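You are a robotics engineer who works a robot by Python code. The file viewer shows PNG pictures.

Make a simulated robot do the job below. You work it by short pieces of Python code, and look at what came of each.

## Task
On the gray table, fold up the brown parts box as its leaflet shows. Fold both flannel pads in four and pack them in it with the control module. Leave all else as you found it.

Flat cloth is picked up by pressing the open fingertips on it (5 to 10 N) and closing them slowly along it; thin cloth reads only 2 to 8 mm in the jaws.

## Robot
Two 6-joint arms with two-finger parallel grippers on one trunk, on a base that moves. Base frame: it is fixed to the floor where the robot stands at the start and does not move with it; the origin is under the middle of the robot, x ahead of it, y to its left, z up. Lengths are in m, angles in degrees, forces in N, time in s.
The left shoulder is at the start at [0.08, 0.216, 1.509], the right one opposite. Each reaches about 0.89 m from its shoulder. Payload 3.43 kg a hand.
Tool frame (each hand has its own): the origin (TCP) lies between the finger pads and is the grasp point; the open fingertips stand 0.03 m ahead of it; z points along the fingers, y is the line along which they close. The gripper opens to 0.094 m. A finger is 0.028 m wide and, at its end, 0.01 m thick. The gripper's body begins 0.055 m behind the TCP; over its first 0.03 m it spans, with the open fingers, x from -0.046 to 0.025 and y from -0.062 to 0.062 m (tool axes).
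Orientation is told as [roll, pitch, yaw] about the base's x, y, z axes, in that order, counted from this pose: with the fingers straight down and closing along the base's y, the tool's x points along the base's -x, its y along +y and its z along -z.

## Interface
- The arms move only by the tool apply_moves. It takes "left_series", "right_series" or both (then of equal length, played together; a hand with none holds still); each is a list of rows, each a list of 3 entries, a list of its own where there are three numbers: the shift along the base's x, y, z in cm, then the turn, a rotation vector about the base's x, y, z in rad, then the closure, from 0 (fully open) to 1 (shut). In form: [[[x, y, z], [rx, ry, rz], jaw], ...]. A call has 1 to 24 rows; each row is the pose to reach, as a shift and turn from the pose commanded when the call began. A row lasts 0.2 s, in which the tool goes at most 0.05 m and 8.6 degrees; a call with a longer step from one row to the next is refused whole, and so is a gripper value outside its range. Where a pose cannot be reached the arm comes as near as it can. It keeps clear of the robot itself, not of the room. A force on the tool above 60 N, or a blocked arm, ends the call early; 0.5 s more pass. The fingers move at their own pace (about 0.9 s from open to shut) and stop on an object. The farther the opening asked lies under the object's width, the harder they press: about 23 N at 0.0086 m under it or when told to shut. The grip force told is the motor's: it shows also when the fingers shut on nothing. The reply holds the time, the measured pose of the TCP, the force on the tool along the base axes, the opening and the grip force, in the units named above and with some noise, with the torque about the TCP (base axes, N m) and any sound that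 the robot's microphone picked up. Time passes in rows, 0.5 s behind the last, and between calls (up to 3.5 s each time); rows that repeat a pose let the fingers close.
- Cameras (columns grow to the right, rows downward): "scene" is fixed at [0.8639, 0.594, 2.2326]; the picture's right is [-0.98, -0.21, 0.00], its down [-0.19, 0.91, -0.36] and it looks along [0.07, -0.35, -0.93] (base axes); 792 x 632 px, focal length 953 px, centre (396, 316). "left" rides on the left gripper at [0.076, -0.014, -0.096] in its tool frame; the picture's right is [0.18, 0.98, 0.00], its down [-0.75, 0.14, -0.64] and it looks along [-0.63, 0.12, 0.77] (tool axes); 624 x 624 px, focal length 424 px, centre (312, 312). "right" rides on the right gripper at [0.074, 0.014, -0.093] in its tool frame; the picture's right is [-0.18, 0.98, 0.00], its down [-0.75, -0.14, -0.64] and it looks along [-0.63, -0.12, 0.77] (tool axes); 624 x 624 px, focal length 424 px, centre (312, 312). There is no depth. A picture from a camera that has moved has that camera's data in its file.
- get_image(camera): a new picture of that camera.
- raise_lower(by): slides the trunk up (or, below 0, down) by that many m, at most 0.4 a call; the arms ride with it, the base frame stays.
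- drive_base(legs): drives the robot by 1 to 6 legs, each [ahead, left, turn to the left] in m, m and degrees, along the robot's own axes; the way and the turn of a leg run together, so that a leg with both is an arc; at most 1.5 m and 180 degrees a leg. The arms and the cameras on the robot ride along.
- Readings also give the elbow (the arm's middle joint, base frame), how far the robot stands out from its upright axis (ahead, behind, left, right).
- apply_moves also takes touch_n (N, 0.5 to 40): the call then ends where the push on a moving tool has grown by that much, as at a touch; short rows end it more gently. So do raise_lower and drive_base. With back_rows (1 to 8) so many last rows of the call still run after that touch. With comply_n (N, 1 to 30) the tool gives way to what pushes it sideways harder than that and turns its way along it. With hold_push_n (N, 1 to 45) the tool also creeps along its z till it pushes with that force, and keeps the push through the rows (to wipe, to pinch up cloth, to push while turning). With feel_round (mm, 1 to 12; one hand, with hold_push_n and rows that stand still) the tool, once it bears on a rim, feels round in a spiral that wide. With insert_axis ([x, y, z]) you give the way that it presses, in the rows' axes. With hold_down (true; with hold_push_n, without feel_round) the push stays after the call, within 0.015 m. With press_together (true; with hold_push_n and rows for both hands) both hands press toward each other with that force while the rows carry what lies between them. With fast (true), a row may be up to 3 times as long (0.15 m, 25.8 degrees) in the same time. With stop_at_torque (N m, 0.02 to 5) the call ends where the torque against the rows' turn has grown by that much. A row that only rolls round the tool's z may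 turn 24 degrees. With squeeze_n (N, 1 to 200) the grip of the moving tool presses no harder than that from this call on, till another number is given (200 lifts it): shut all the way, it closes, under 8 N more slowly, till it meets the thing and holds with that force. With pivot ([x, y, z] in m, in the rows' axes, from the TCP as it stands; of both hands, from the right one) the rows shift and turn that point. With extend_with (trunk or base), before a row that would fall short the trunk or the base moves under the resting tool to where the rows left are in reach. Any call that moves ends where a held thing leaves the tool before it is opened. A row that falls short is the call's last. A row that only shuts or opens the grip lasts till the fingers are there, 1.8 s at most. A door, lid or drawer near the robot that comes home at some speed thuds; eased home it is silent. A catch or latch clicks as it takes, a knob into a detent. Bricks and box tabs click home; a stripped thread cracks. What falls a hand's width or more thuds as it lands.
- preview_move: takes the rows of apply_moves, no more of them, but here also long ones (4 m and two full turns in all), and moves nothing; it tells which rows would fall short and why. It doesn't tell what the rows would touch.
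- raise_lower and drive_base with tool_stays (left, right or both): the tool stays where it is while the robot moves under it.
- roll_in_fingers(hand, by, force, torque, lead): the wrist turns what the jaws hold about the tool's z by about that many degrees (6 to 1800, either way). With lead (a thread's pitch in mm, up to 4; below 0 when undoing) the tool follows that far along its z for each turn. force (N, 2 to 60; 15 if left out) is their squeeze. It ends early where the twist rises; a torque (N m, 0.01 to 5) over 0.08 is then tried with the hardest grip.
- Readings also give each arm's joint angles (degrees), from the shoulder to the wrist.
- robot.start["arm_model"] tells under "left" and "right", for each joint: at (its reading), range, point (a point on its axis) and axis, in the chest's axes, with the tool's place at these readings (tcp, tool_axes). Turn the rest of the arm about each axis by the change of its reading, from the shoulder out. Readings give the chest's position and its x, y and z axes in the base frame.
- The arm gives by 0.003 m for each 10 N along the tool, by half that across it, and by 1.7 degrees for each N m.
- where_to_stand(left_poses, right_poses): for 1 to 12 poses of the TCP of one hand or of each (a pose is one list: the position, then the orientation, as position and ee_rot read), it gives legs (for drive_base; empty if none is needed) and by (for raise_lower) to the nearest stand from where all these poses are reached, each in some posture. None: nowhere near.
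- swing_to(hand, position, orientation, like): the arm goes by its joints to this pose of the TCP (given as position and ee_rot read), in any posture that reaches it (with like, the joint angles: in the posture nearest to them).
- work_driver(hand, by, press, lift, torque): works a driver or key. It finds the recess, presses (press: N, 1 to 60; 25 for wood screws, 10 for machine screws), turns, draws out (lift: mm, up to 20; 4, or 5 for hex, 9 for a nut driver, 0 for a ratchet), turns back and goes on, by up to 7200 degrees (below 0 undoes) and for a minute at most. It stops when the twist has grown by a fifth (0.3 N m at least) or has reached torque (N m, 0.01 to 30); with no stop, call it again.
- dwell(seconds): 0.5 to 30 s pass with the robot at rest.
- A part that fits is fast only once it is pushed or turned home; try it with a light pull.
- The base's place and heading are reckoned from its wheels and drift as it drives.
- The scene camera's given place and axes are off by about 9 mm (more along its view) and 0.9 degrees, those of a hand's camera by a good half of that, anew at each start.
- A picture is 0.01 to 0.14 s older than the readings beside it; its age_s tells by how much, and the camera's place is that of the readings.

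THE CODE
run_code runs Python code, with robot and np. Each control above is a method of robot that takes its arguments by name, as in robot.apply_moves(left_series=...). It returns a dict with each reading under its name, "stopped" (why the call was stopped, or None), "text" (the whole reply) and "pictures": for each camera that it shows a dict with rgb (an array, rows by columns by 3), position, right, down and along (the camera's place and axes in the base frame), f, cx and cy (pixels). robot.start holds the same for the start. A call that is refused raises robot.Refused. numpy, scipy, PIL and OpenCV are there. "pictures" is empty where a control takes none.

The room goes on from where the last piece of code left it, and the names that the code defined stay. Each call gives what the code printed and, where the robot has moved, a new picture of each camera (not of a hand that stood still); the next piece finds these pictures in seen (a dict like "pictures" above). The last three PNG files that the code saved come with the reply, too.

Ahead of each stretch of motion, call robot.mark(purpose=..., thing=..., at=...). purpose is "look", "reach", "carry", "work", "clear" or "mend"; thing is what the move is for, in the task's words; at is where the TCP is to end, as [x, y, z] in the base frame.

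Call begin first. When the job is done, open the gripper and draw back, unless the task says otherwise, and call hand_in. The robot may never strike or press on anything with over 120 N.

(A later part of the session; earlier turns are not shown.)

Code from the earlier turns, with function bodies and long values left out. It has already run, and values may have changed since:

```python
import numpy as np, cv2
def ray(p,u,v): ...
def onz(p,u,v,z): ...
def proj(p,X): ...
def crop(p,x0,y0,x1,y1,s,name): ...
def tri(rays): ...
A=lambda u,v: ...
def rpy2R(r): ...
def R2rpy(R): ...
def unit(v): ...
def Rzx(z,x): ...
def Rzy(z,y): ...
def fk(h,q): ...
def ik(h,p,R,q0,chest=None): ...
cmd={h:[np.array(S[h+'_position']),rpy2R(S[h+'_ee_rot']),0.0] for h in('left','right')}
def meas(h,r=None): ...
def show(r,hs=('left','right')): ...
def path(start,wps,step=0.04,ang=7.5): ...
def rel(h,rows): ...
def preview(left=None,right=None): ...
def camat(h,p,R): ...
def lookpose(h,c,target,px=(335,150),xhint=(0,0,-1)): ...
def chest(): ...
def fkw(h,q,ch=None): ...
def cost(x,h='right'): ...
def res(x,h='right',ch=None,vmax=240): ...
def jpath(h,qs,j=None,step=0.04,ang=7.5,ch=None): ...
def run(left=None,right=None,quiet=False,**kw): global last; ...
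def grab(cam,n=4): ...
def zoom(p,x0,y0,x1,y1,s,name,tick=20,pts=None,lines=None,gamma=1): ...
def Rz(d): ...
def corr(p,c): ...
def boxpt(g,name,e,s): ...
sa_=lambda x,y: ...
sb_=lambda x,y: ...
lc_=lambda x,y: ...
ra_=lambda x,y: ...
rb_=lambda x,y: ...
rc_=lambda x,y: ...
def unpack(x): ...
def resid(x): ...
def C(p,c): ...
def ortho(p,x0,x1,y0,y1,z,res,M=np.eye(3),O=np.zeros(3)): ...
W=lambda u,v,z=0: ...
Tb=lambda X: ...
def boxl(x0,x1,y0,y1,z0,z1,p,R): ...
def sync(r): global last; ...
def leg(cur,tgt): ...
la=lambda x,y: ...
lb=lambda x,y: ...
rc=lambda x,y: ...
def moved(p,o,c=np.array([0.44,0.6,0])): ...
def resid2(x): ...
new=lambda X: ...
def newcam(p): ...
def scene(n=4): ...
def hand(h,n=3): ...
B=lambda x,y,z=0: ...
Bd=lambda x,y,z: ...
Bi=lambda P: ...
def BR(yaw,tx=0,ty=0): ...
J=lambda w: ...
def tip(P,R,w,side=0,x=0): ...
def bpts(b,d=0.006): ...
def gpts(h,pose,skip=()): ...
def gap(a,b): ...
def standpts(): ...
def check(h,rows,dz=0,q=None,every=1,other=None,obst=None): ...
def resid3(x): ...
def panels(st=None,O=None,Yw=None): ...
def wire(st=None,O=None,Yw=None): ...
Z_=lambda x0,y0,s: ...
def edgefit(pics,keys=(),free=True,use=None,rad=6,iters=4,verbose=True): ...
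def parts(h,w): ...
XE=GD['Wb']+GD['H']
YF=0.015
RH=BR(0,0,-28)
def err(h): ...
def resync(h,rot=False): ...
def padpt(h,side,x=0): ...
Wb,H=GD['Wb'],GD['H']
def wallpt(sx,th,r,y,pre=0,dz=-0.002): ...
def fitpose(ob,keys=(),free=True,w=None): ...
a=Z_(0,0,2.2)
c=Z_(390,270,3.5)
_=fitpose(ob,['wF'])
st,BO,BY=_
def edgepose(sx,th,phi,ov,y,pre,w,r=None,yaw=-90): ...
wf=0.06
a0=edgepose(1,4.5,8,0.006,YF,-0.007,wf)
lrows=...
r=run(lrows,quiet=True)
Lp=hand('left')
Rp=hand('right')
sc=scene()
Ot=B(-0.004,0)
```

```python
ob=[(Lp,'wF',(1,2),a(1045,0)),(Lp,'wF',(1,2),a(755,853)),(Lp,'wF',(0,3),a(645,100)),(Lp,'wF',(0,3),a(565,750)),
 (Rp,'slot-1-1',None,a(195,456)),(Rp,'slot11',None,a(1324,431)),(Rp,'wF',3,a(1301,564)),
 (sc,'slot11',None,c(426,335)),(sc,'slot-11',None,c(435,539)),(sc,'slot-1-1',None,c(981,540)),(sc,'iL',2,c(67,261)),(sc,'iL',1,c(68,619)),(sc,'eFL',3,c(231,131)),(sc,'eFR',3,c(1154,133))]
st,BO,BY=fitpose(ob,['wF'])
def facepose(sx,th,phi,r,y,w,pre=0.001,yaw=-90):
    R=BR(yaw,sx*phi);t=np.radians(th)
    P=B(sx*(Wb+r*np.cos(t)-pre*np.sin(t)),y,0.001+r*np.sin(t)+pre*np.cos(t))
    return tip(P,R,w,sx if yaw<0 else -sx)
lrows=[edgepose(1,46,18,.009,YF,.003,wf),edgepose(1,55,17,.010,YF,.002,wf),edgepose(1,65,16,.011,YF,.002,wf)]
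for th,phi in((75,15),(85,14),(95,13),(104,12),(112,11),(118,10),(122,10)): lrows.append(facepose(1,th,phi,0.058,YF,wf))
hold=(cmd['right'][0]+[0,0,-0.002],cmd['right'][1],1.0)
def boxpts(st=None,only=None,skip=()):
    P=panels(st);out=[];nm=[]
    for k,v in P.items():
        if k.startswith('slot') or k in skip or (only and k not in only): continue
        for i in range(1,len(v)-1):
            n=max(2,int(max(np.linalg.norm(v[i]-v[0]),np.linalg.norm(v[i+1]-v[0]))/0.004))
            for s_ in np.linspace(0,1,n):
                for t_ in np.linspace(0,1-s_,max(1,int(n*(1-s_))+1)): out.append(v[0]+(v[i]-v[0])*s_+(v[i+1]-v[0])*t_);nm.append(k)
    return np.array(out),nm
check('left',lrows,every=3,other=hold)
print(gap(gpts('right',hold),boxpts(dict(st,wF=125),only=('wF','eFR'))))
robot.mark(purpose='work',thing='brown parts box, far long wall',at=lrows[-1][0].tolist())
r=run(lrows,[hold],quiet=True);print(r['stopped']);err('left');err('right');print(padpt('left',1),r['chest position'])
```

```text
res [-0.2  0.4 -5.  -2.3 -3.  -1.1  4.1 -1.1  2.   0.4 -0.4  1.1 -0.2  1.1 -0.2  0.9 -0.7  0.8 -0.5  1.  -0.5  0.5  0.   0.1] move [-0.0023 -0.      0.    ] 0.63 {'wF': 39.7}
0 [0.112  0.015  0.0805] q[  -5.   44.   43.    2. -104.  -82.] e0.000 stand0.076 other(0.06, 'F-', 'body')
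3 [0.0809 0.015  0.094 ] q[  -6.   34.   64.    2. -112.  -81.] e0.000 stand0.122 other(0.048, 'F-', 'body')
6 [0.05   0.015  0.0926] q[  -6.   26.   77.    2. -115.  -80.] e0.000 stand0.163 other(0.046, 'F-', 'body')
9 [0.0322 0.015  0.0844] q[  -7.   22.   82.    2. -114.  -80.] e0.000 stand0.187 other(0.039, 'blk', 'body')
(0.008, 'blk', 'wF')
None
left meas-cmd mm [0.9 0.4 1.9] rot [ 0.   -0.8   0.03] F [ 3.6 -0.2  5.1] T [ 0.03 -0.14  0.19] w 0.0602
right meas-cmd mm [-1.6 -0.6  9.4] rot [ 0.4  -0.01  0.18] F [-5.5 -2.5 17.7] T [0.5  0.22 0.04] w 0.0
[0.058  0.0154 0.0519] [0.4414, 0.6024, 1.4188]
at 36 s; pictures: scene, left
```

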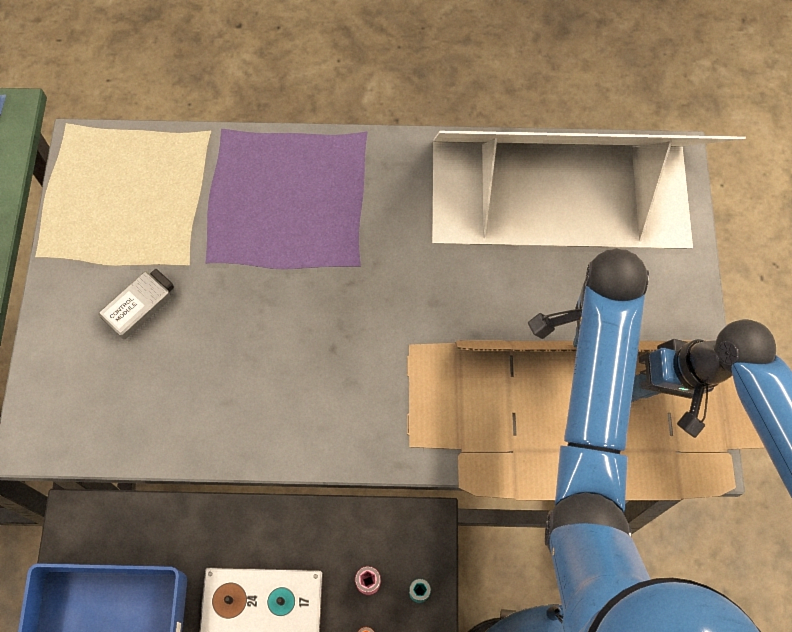

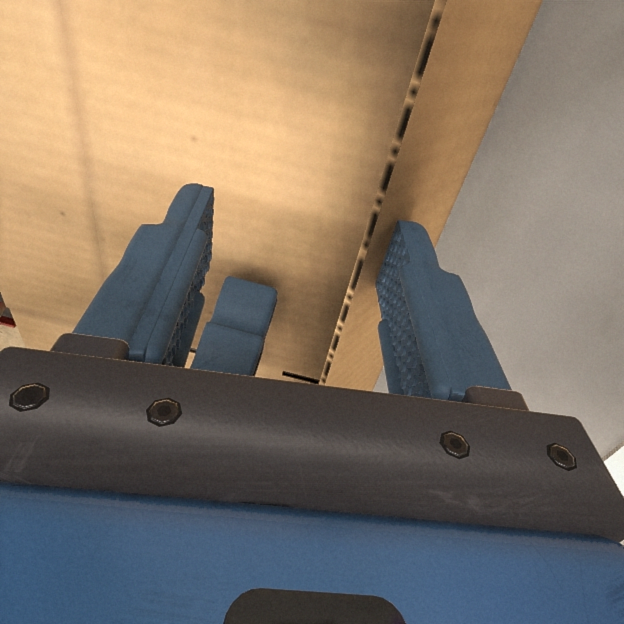

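```python
Lp=hand('left')
def edgeang(p,key,uvs,corners=(1,2),panel=None):
    return fitpose([(p,panel or key,corners,uv) for uv in uvs],[key],free=False)[0][key]
st['wF']=120;edgeang(Lp,'wF',[(436,0),(378,200),(321,382)])
lrows=[facepose(1,th,8,0.058,YF,wf,0) for th in(114,104,94,84)]
robot.mark(purpose='clear',thing='brown parts box, far long wall',at=lrows[-1][0].tolist())
r=run(lrows,quiet=True);err('left');print(padpt('left',1))
```

```text
res [-1.2  1.6  0. ] move [-0. -0.  0.] 0.0 {'wF': 124.5}
left meas-cmd mm [0.4 0.7 0. ] rot [-0.    0.1   0.03] F [3.2 0.9 1.6] T [-0.12  0.08  0.06] w 0.0601
[0.0946 0.0158 0.0587]
at 37 s; pictures: scene, left
```

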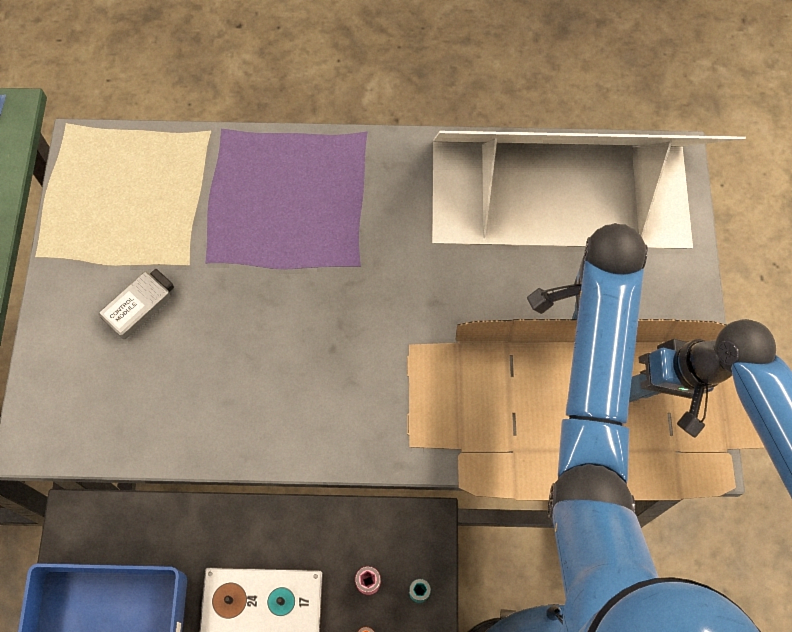

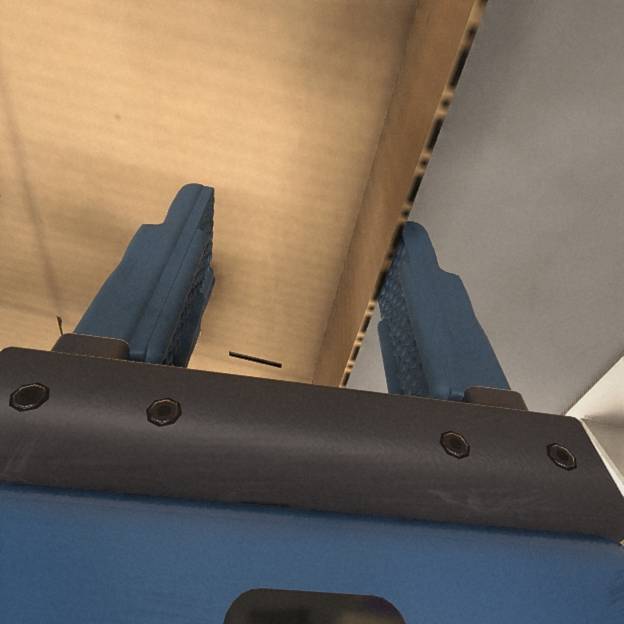

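```python
Lp=hand('left');st['wF']=85;edgeang(Lp,'wF',[(481,0),(412,200),(341,385)])
zoom(Lp,340,170,480,390,5,'a.png',gamma=0.7)
print(robot.get_image(camera='left')['text'])
```

```text
res [-0.4  2.1 -2.3] move [0. 0. 0.] -0.0 {'wF': 85.6}
taken
at 37 s; pictures: a.png
```

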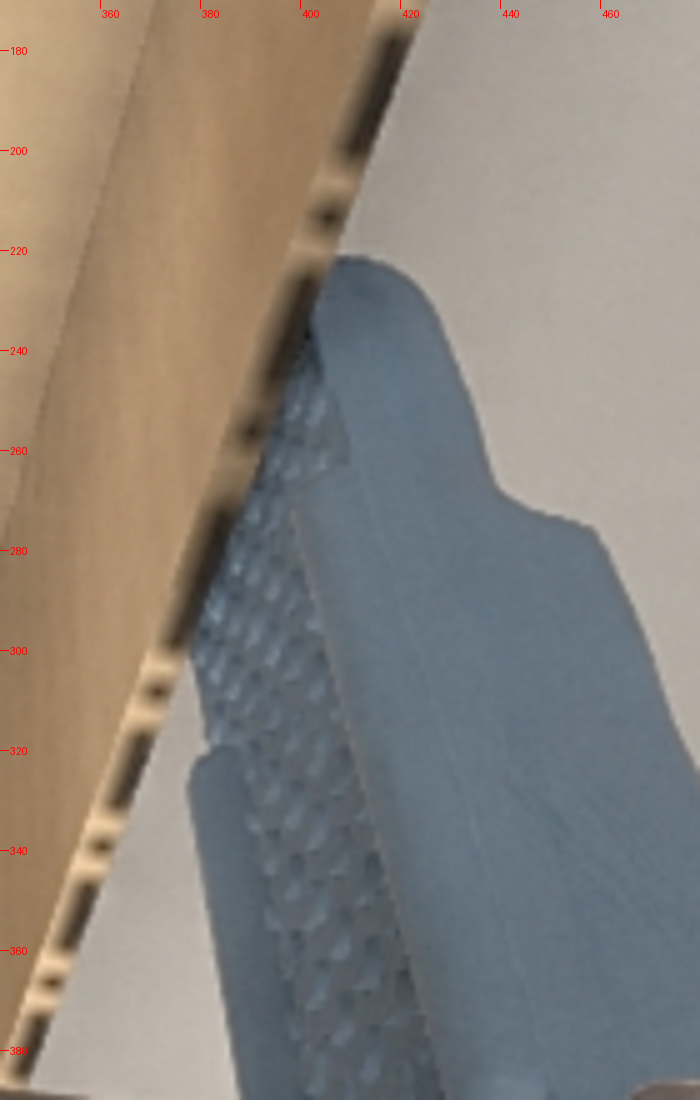

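```python
lrows=[facepose(1,th,8,0.056,YF,wf,0) for th in(74,63)]
r=run(lrows,quiet=True);err('left');print(padpt('left',1))
Lp=hand('left');zoom(Lp,0,0,624,420,2.2,'a.png',tick=50,lines=[wire(dict(st,wF=t))[4] for t in(60,70,80)])
```

```text
left meas-cmd mm [ 1.2  0.5 -0.7] rot [-0.    0.1   0.03] F [ 1.9 -0.2  1.5] T [0.03 0.01 0.16] w 0.0598
[0.1146 0.0156 0.0502]
at 38 s; pictures: scene, left, a.png
```

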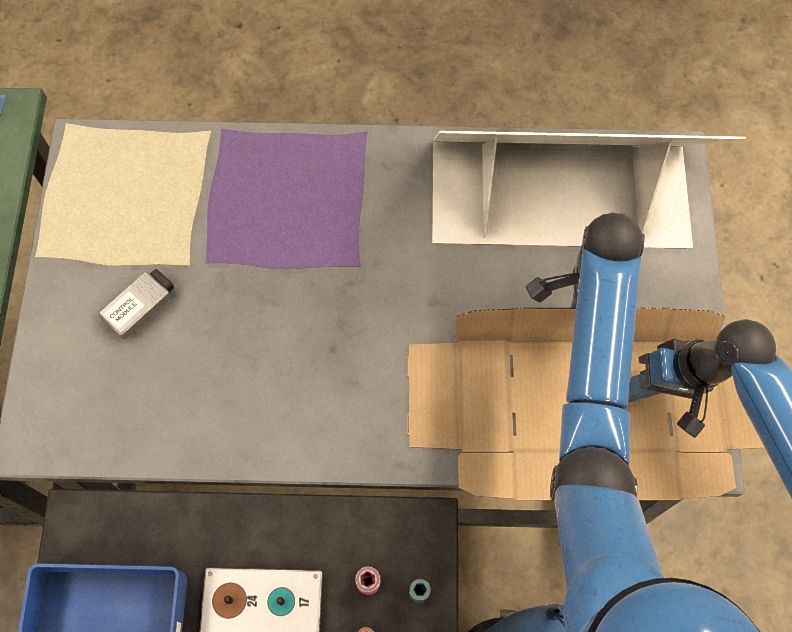

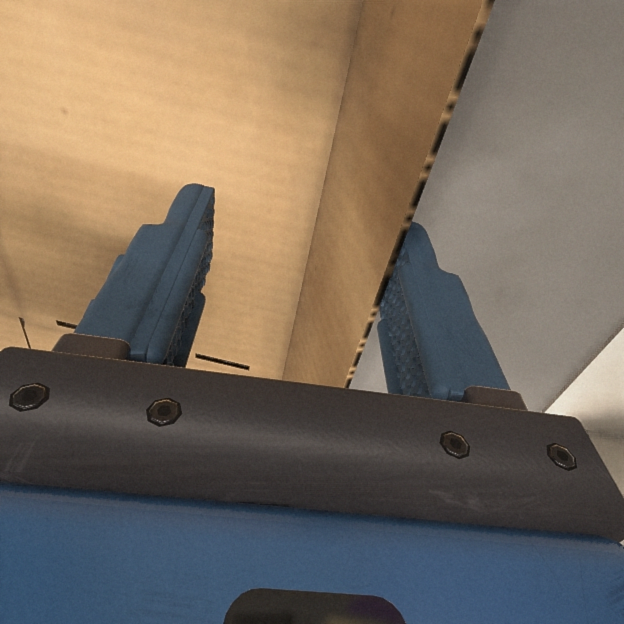

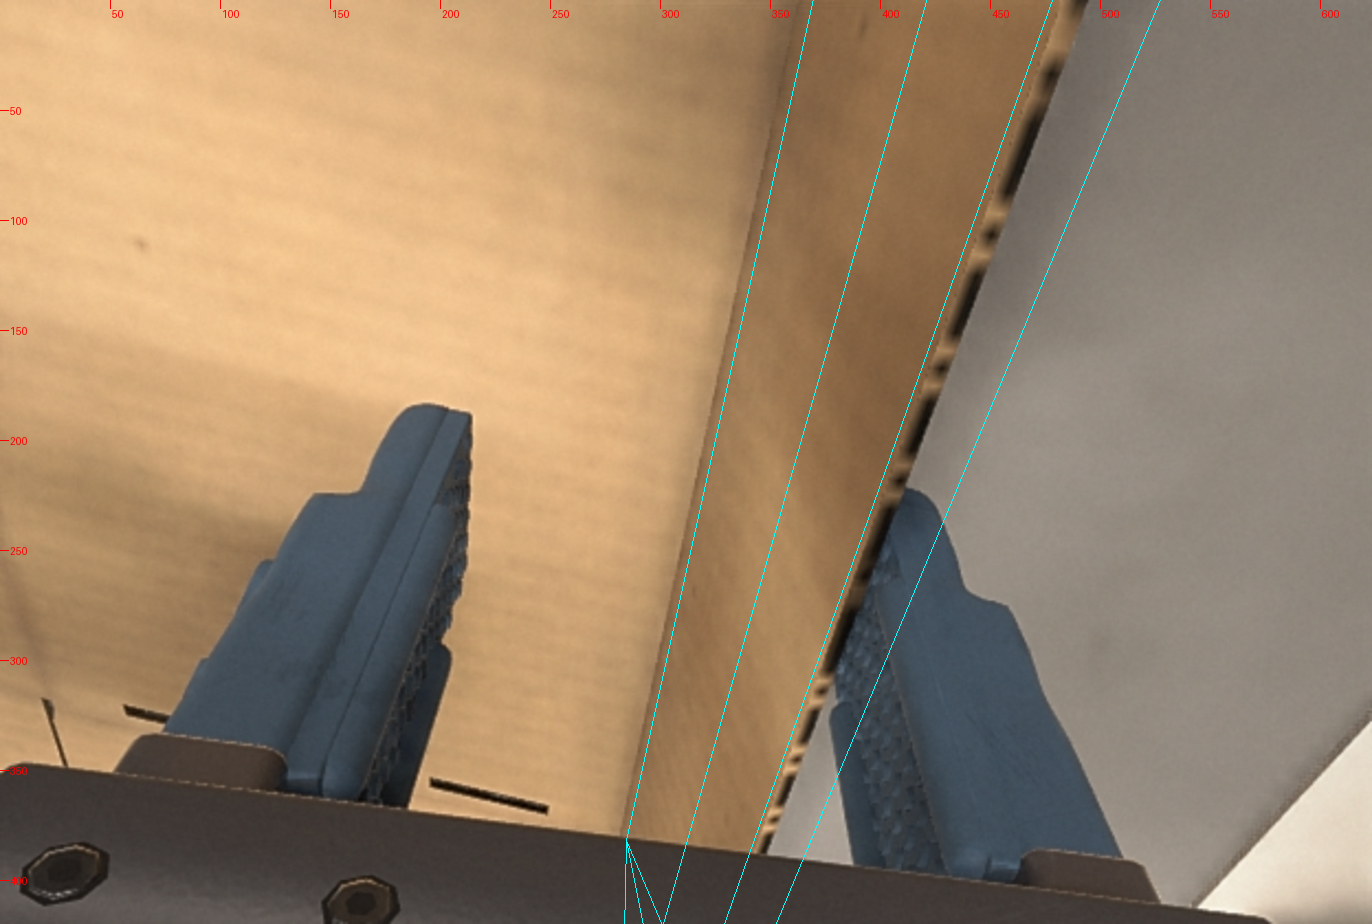

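```python
lrows=[edgepose(1,th,10,0.012,YF,0,wf) for th in(56,44,32)]
r=run(lrows,quiet=True);err('left');print(padpt('left',1))
Lp=hand('left');zoom(Lp,0,0,624,420,2.2,'a.png',tick=50,lines=[wire(dict(st,wF=t))[4] for t in(30,40,50,60)])
```

```text
left meas-cmd mm [ 1.6  1.  -1. ] rot [ 0.1  -0.3   0.03] F [-0.2  0.8  3.2] T [-0.32 -0.18  0.04] w 0.0597
[0.1474 0.0161 0.0252]
at 39 s; pictures: scene, left, a.png
```

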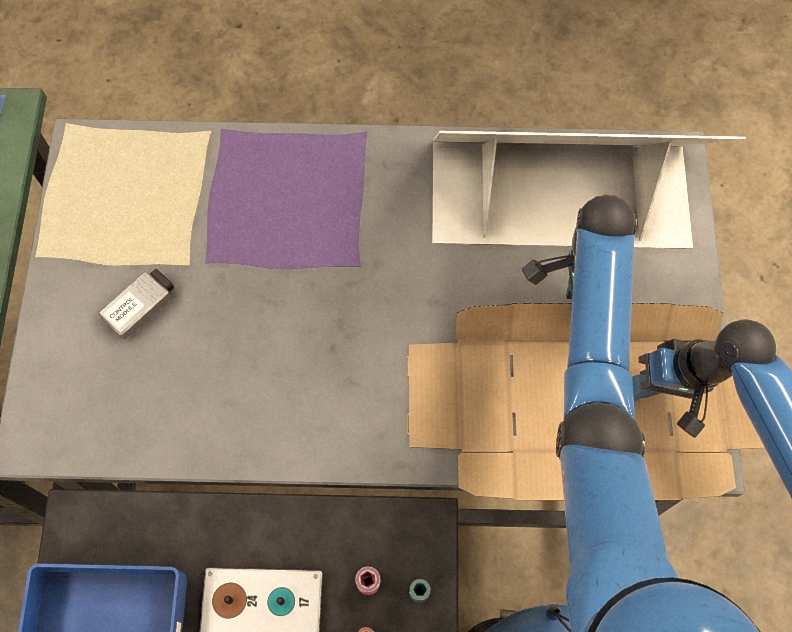

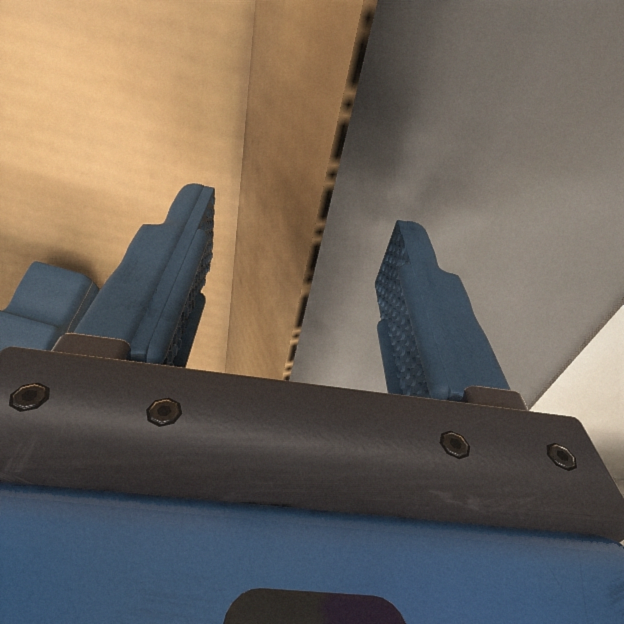

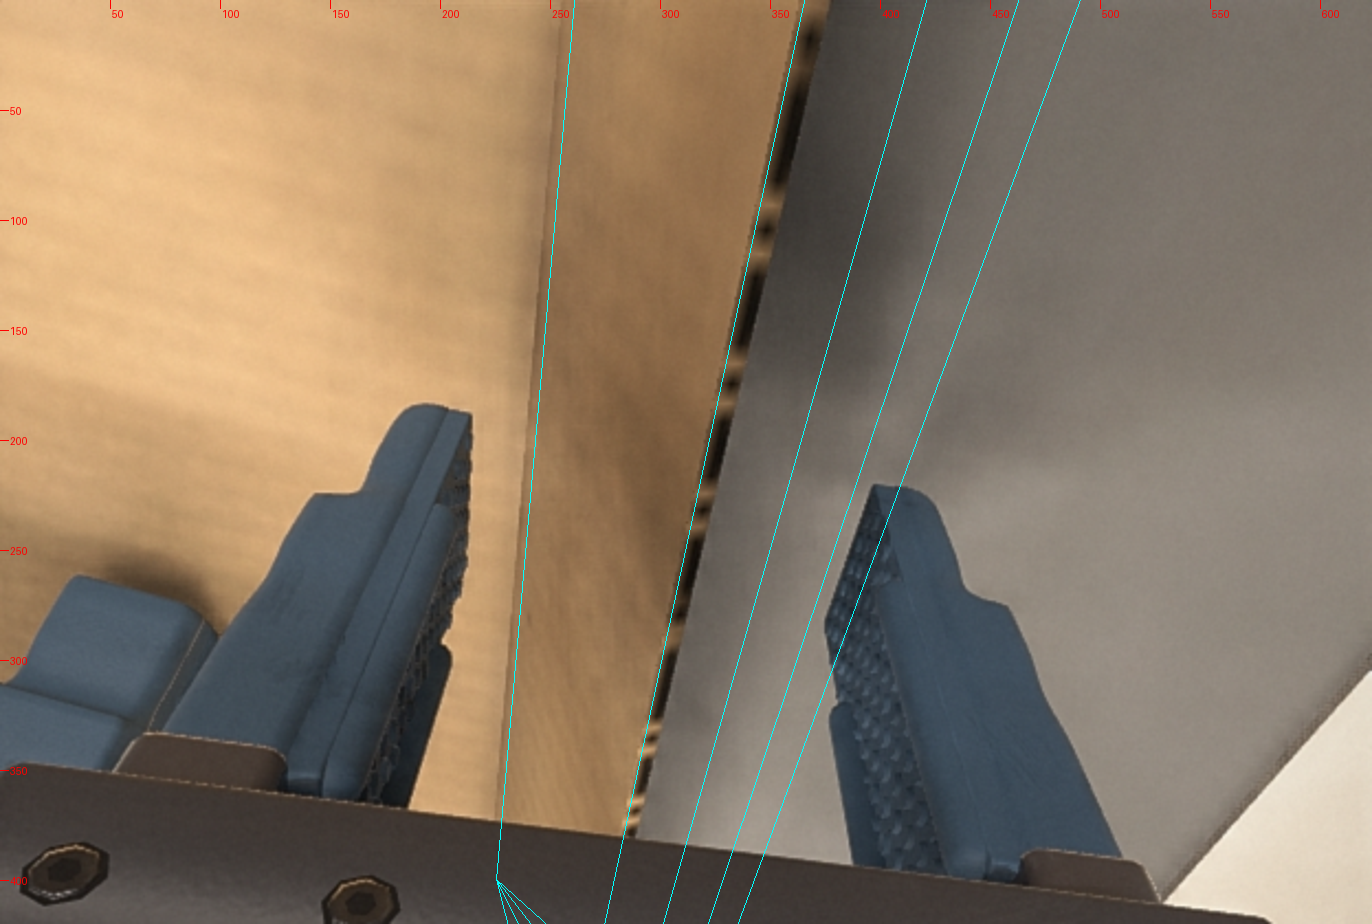

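```python
st['wF']=59
print(padpt('right',0))
h_up=tip(B(-0.024,-0.052,0.012),RH,0);hold=tip(B(-0.024,-0.052,-0.005),RH,0)
p,R,j=cmd['right']
rrows=path(cmd['right'],[(p+[0,0,0.016],R,1,1),h_up+(1,),tip(B(-0.024,-0.052,0.003),RH,0)+(1,),hold+(1,)])
lrows=[tuple(cmd['left']),edgepose(1,40,10,.012,YF,0,wf),edgepose(1,48,10,.012,YF,0,wf),edgepose(1,56,10,.012,YF,0,wf),edgepose(1,68,9,.012,YF,0,wf)]
for th in(82,96,110,123,135,146,156,164,170): lrows.append(facepose(1,th,6,0.057,YF,wf))
check('left',lrows,every=3,other=rrows)
for t in(120,135,150,170): print(t,gap(gpts('right',hold),boxpts(dict(st,wF=t),only=('wF','eFR'))))
robot.mark(purpose='work',thing='brown parts box, far long wall',at=lrows[-1][0].tolist())
r=run(lrows,rrows,quiet=True);print(r['stopped']);err('left');err('right');print(padpt('left',1))
```

```text
[ 0.0028 -0.0527  0.004 ]
0 [0.1215 0.015  0.0608] q[ -5.  39.  48.   1. -98. -82.] e0.000 stand0.095 other(0.064, 'body', 'body')
3 [0.1011 0.015  0.0819] q[  -6.   34.   61.    2. -105.  -81.] e0.000 stand0.118 other(0.072, 'F-', 'body')
6 [0.0545 0.015  0.0906] q[  -7.   23.   81.    1. -110.  -80.] e0.000 stand0.18 other(0.047, 'F-', 'body')
9 [0.0204 0.015  0.0736] q[  -7.   17.   87.    1. -110.  -80.] e0.000 stand0.212 other(0.035, 'blk', 'body')
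12 [0.0063 0.015  0.0487] q[  -8.   15.   86.    1. -107.  -79.] e0.000 stand0.224 other(0.022, 'blk', 'body')
13 [0.0051 0.015  0.0429] q[  -8.   15.   86.    1. -106.  -79.] e0.000 stand0.224 other(0.019, 'blk', 'body')
120 (0.033, 'blk', 'wF')
135 (0.024, 'blk', 'wF')
150 (0.032, 'blk', 'wF')
170 (0.028, 'F-', 'wF')
None
left meas-cmd mm [ 5.1  0.4 16.4] rot [ 0.1  -3.    0.13] F [ 3.7  3.6 36.2] T [ 0.09 -0.94  0.24] w 0.0595
right meas-cmd mm [-2.  -1.1  9.1] rot [ 0.28 -0.71 -0.12] F [ 0.4 -4.6 16.3] T [ 0.55 -0.02  0.09] w 0.0
[0.0383 0.0156 0.0278]
at 43 s; pictures: scene, right, left
```

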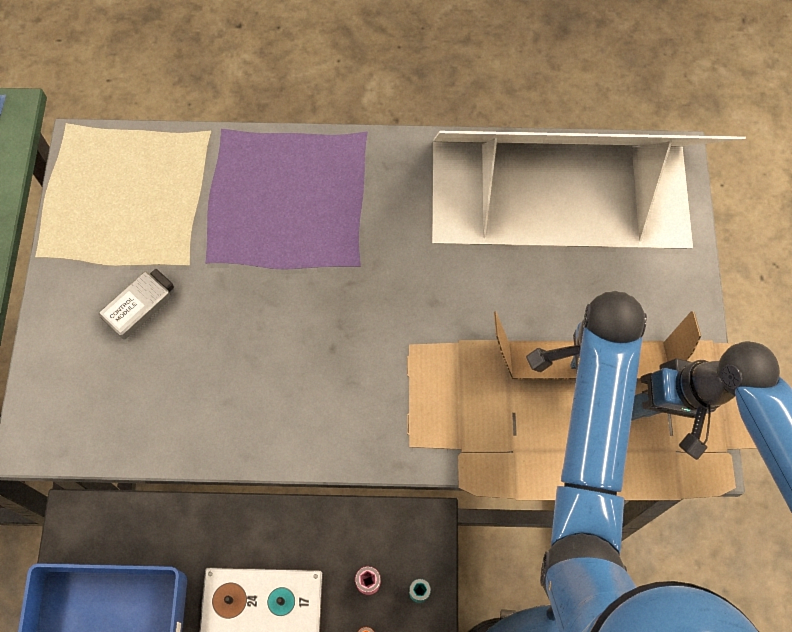

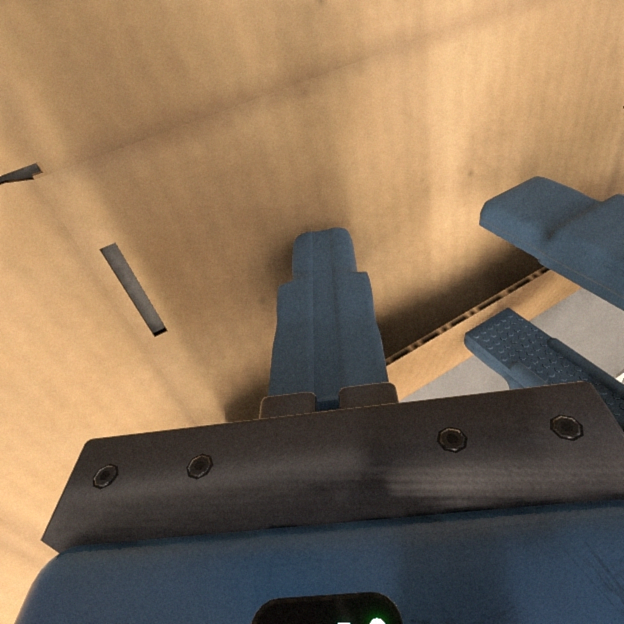

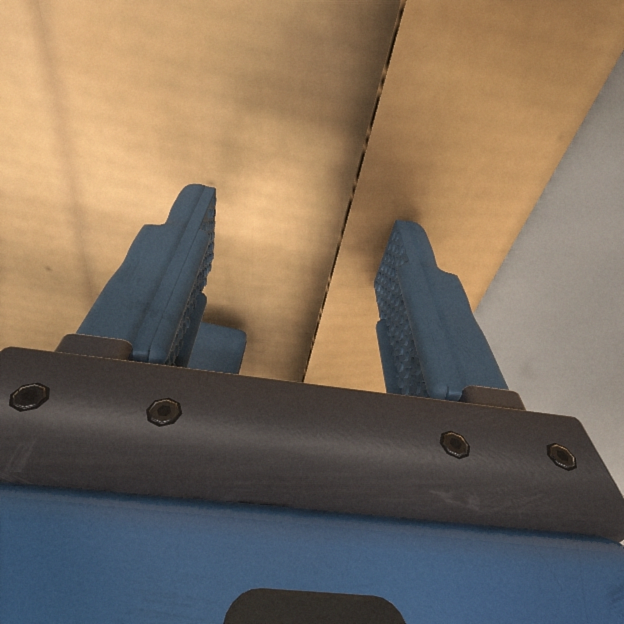

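```python
Lp=hand('left');Rp=hand('right');sc=scene()
st['wF']=152;edgeang(Lp,'wF',[(403,0),(353,200),(304,381)])
s_=dict(st,wF=154,eFL=-80,eFR=-80)
zoom(sc,440,280,760,440,4.4,'a.png',tick=50);zoom(sc,440,280,760,440,4.4,'b.png',tick=50,lines=wire(s_))
```

```text
res [-1.5  1.5  0.6] move [0. 0. 0.] 0.0 {'wF': 170.9}
at 43 s; pictures: a.png, b.png
```

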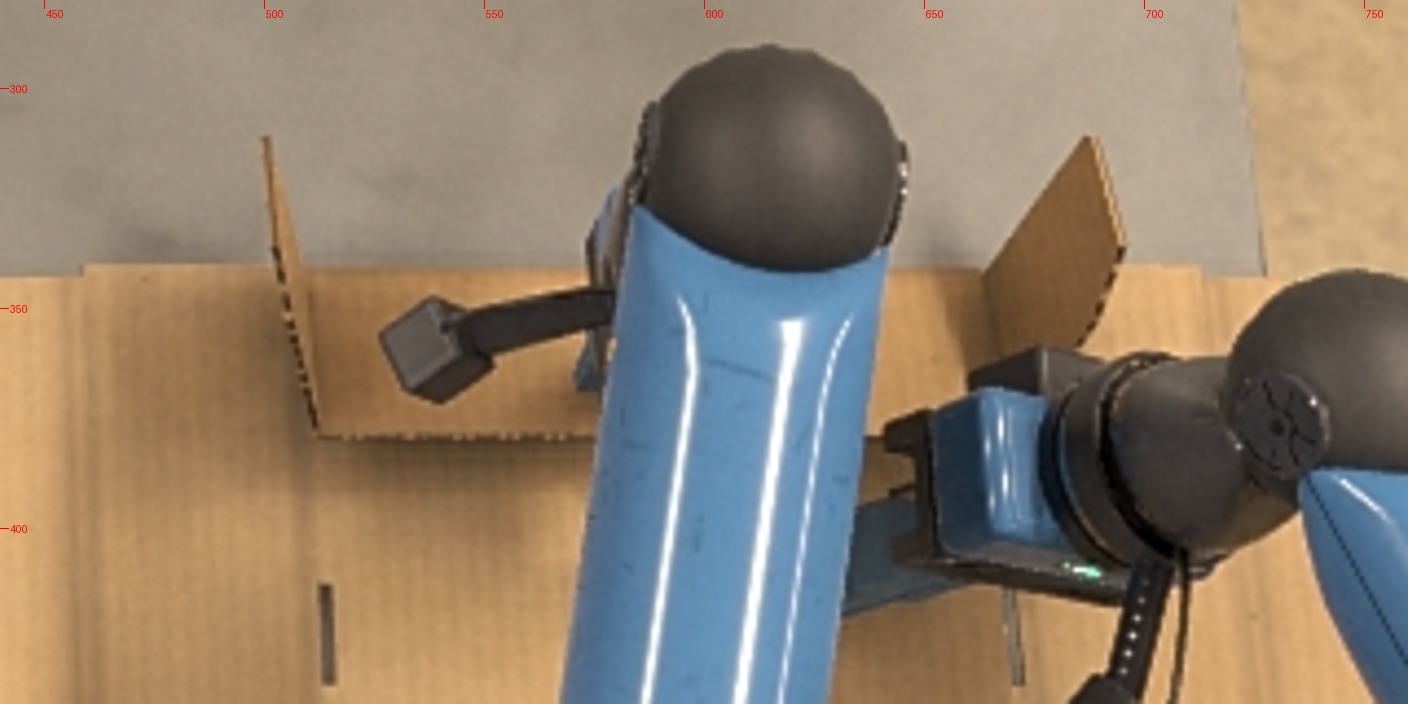

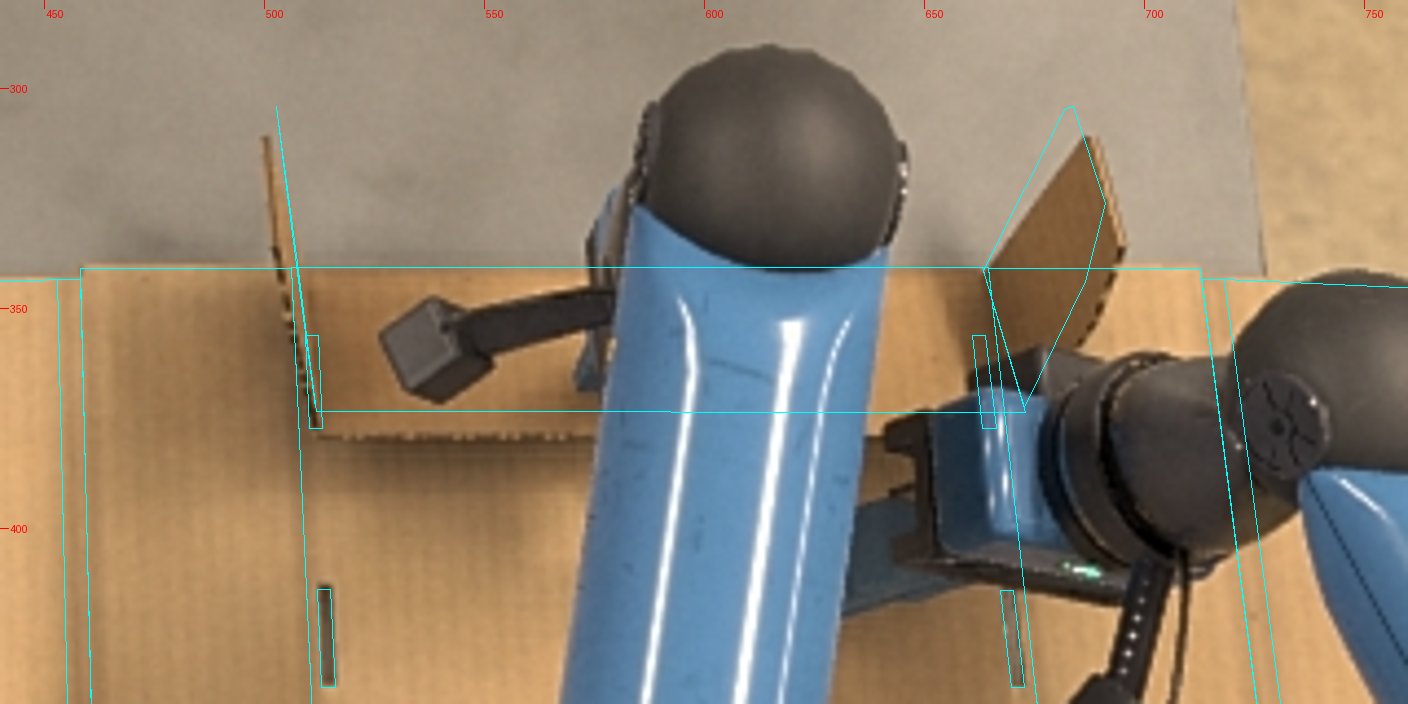

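```python
lrows=[facepose(1,th,6,0.057,YF,wf,0) for th in(156,142,128,113,98,83,70)]
robot.mark(purpose='clear',thing='brown parts box, far long wall',at=lrows[-1][0].tolist())
r=run(lrows,quiet=True);err('left');err('right');print(padpt('left',1))
Lp=hand('left');sc=scene()
zoom(Lp,0,0,624,420,2.2,'a.png',tick=50,lines=[wire(dict(st,wF=t))[4] for t in(70,80,90)]);zoom(sc,420,260,760,440,4,'b.png',tick=50)
```

```text
left meas-cmd mm [ 1.4  0.3 -1.1] rot [0.1  0.   0.03] F [-0.3  0.5  1.4] T [-0.32 -0.11  0.19] w 0.0597
right meas-cmd mm [-1.7 -1.   8.9] rot [ 0.3  -0.11 -0.12] F [-3.7 -5.4 18.3] T [0.59 0.07 0.02] w 0.0
[0.1089 0.0153 0.0534]
at 45 s; pictures: scene, left, a.png, b.png
```

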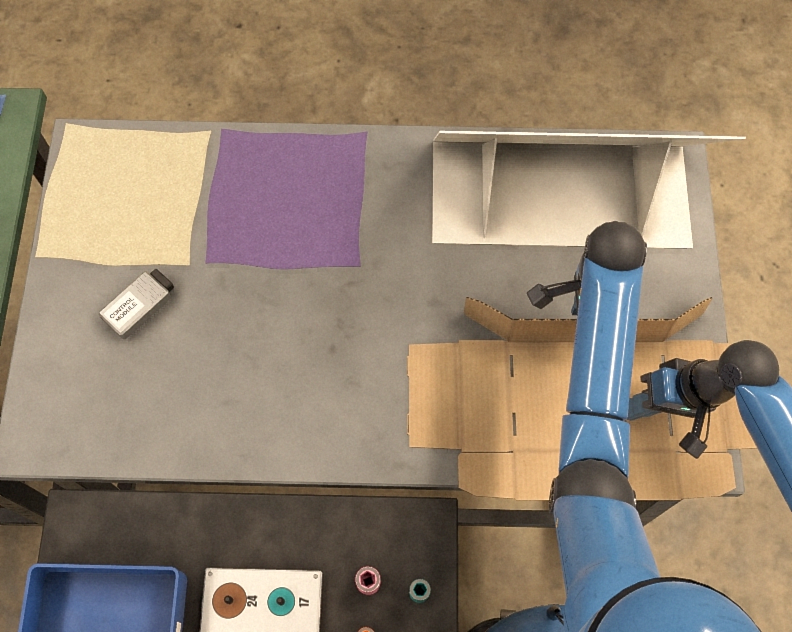

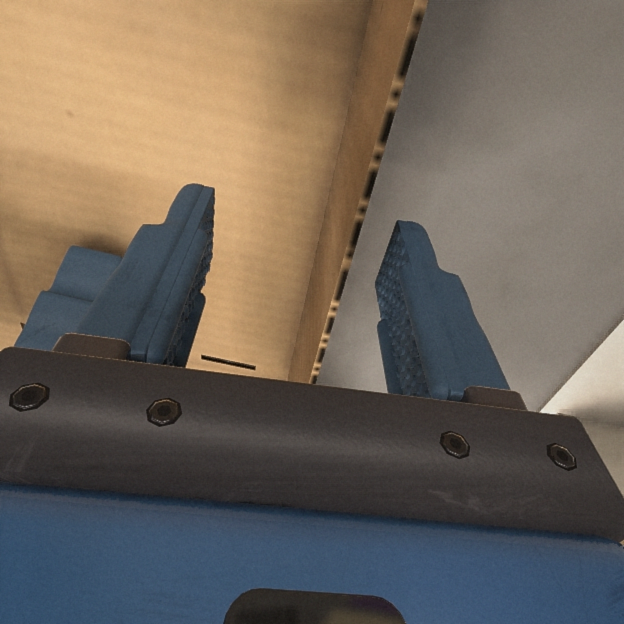

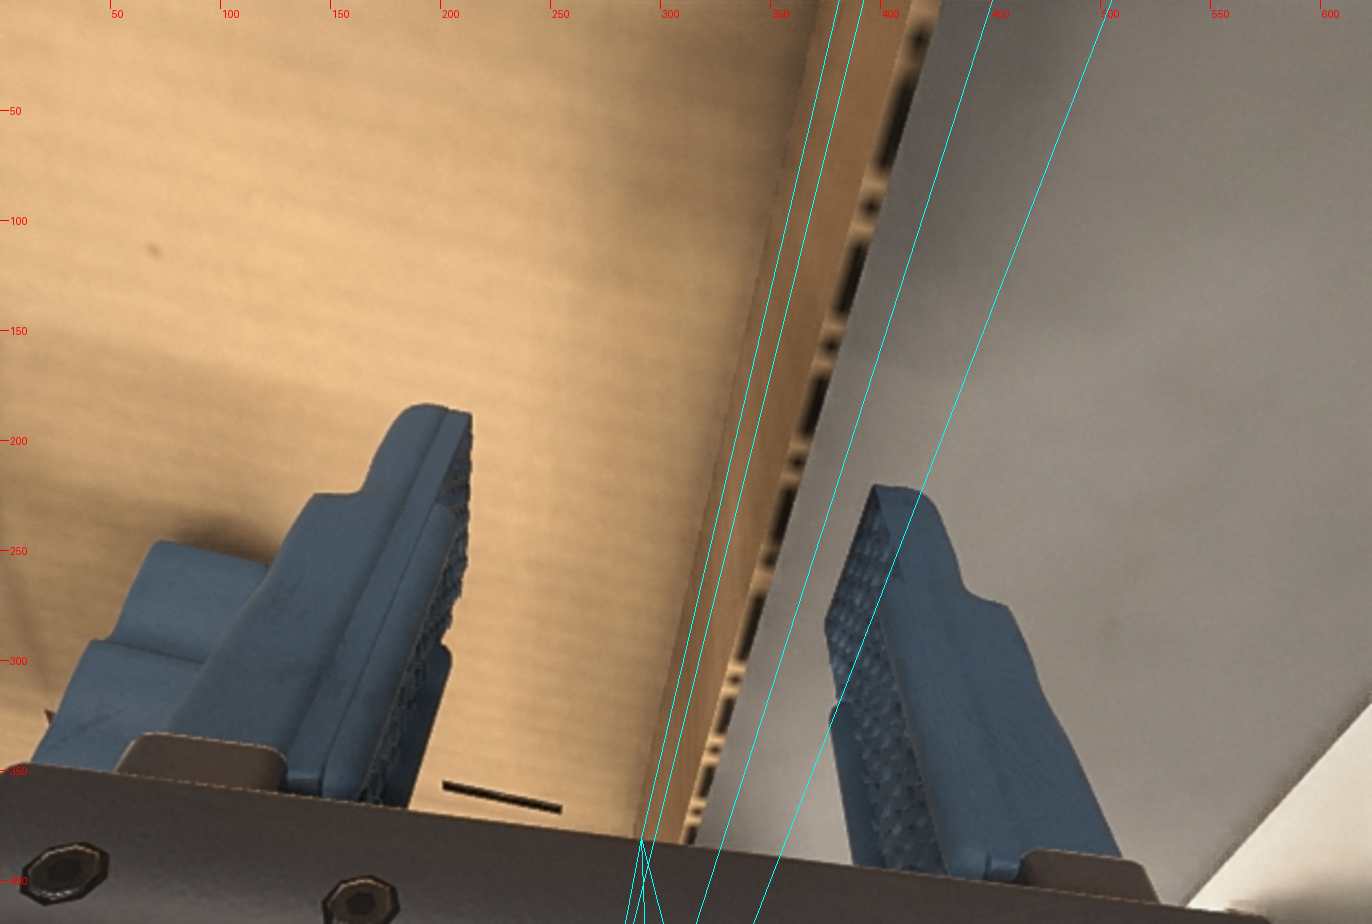

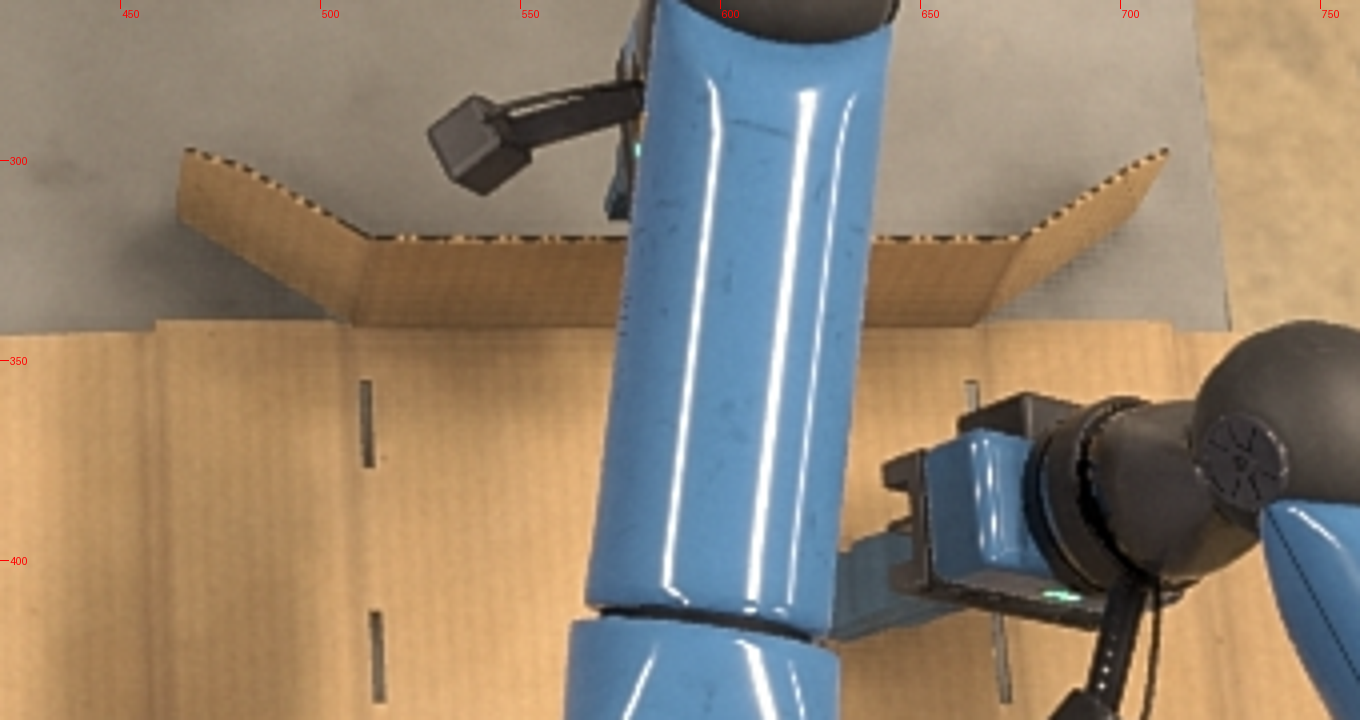

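```python
b=Z_(420,260,4);a=Z_(0,0,2.2);st.update(wF=85,eFL=-30,eFR=-30)
ob=[(Lp,'wF',(1,2),a(915,0)),(Lp,'wF',(1,2),a(684,843)),(sc,'slot11',None,b(367,424)),(sc,'slot-11',None,b(377,656)),(sc,'wF',2,b(368,239)),(sc,'wF',1,b(1023,239)),(sc,'eFL',3,b(186,150)),(sc,'eFR',3,b(1167,151)),(sc,'oL',2,b(157,321)),(sc,'oR',2,b(1171,322))]
st,BO,BY=fitpose(ob,['wF','eFL','eFR'],free=0.3)
print('overhang',Tb(B(-XE,0.015))[1]-0.6115)
resync('left')
p,R,j=cmd['left'];wf=0.06
a0=edgepose(-1,0,24,0.008,YF,-0.008,wf)
lrows=path(cmd['left'],[(p+Bd(-0.006,0,0.034),R,j,1),(p+Bd(-0.04,0,0.05),BR(-90,0),j,1),tip(B(-0.075,YF,0.075),BR(-90,-14),wf,-1),tip(B(-0.14,YF,0.04),BR(-90,-22),wf,-1),(a0[0]+[0,0,0.018],a0[1],a0[2]),a0+(2,)])
RH=BR(0,0,-28);hold=tip(B(0.026,-0.052,-0.005),RH,0);p,R,j=cmd['right']
rrows=[tuple(cmd['right'])]*4+path(cmd['right'],[(p+[0,0,0.016],R,1,1),tip(B(0.026,-0.052,0.012),RH,0)+(2,),tip(B(0.026,-0.052,0.003),RH,0)+(1,),hold+(1,)])
check('left',lrows,other=rrows,obst=boxpts())
for t in(80,90,100,120,135,150): print(t,gap(gpts('right',hold),boxpts(dict(st,wN=t),only=('wN','eNR','wF','eFR'))))
preview(lrows,rrows+[rrows[-1]]*(len(lrows)-len(rrows)))
```

```text
res [-0.5  0.3 -0.3  0.2  0.2  0.5  0.9  1.4 -0.3  1.1 -0.2 -0.2  0.6 -0.5 -0.9  0.3 -0.1 -0.4] move [ 0.0012 -0.0004  0.    ] 0.16 {'wF': 86.8, 'eFL': -35.9, 'eFR': -35.4}
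overhang 0.016875803737729678
0 [0.0752 0.0154 0.1204] q[  -6.   28.   79.    1. -113.  -81.] e0.000 stand0.155 other(0.058, 'f-', 'body') box(0.018, 'f+', 'wF')
1 [0.0412 0.0154 0.1364] q[  -7.   20.   95.    0. -115.  -80.] e0.000 stand0.198 other(0.049, 'f-', 'body') box(0.036, 'f+', 'wF')
2 [0.0097 0.0153 0.1281] q[  -8.   12.  104.   -1. -112.  -79.] e0.000 stand0.24 other(0.047, 'f-', 'body') box(0.049, 'f+', 'wF')
3 [-0.0217  0.0151  0.1197] q[ -10.    5.  112.   -2. -108.  -78.] e0.000 stand0.269 other(0.046, 'f-', 'body') box(0.074, 'f+', 'wF')
4 [-0.0531  0.015   0.1114] q[ -12.   -3.  119.   -4. -102.  -77.] e0.000 stand0.295 other(0.043, 'blk', 'body') box(0.071, 'f-', 'floor')
5 [-0.0883  0.015   0.0952] q[-14. -11. 123.  -5. -95. -74.] e0.000 stand0.322 other(0.049, 'F+', 'body') box(0.052, 'f-', 'wN')
6 [-0.1234  0.015   0.0791] q[-18. -20. 126.  -8. -86. -70.] e0.000 stand0.351 other(0.073, 'body', 'cam') box(0.034, 'f-', 'wN')
7 [-0.1482  0.015   0.0508] q[-21. -25. 124. -10. -77. -66.] e0.000 stand0.37 other(0.083, 'body', 'cam') box(0.01, 'f-', 'wN')
8 [-0.1482  0.015   0.0418] q[-21. -25. 123. -10. -76. -65.] e0.000 stand0.369 other(0.083, 'body', 'cam') box(0.005, 'f-', 'wN')
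9 [-0.1482  0.015   0.0328] q[-21. -25. 121. -10. -74. -65.] e0.000 stand0.369 other(0.083, 'body', 'cam') box(0.008, 'f-', 'wN')
80 (0.02, 'blk', 'wF')
90 (0.02, 'blk', 'wF')
100 (0.02, 'blk', 'wF')
120 (0.02, 'blk', 'wF')
135 (0.02, 'blk', 'wF')
150 (0.02, 'blk', 'wF')
every row is in reach
at 45 s; pictures: scene
```

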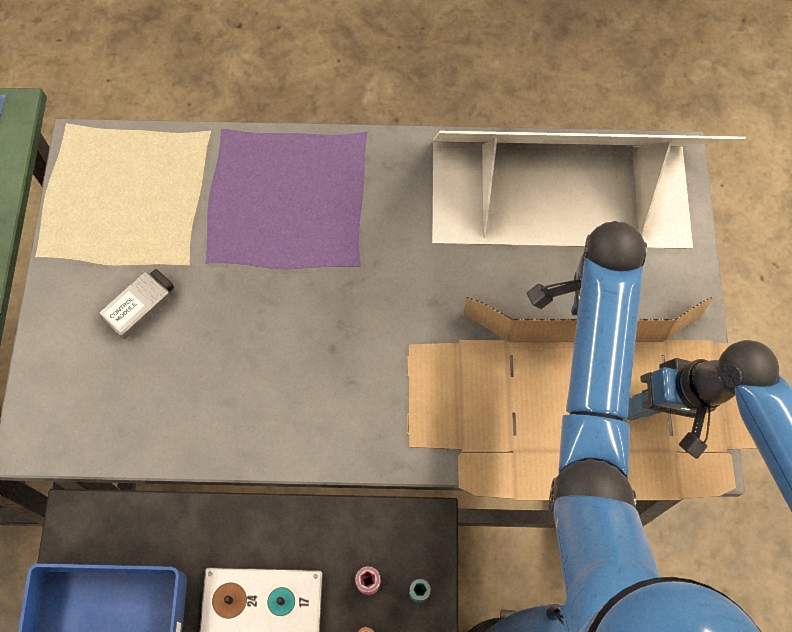

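```python
robot.mark(purpose='reach',thing='brown parts box, near long wall',at=lrows[-1][0].tolist())
r=run(lrows,rrows,quiet=True);print(r['stopped']);err('left');err('right');print(padpt('left',-1),padpt('right',0))
Lp=hand('left');zoom(Lp,0,0,624,420,2.2,'a.png',tick=50,lines=wire())
```

```text
None
left meas-cmd mm [0.4 1.  0.1] rot [-0.   -0.2  -0.13] F [0.9 1.5 0.8] T [-0.23  0.14  0.22] w 0.0597
right meas-cmd mm [-0.2 -0.1  8.9] rot [ 0.3  -0.3  -0.03] F [-3.7 -2.5 17.3] T [0.45 0.05 0.02] w 0.0
[-0.1627  0.016  -0.0067] [ 0.0259 -0.052   0.004 ]
at 48 s; pictures: scene, right, left, a.png
```

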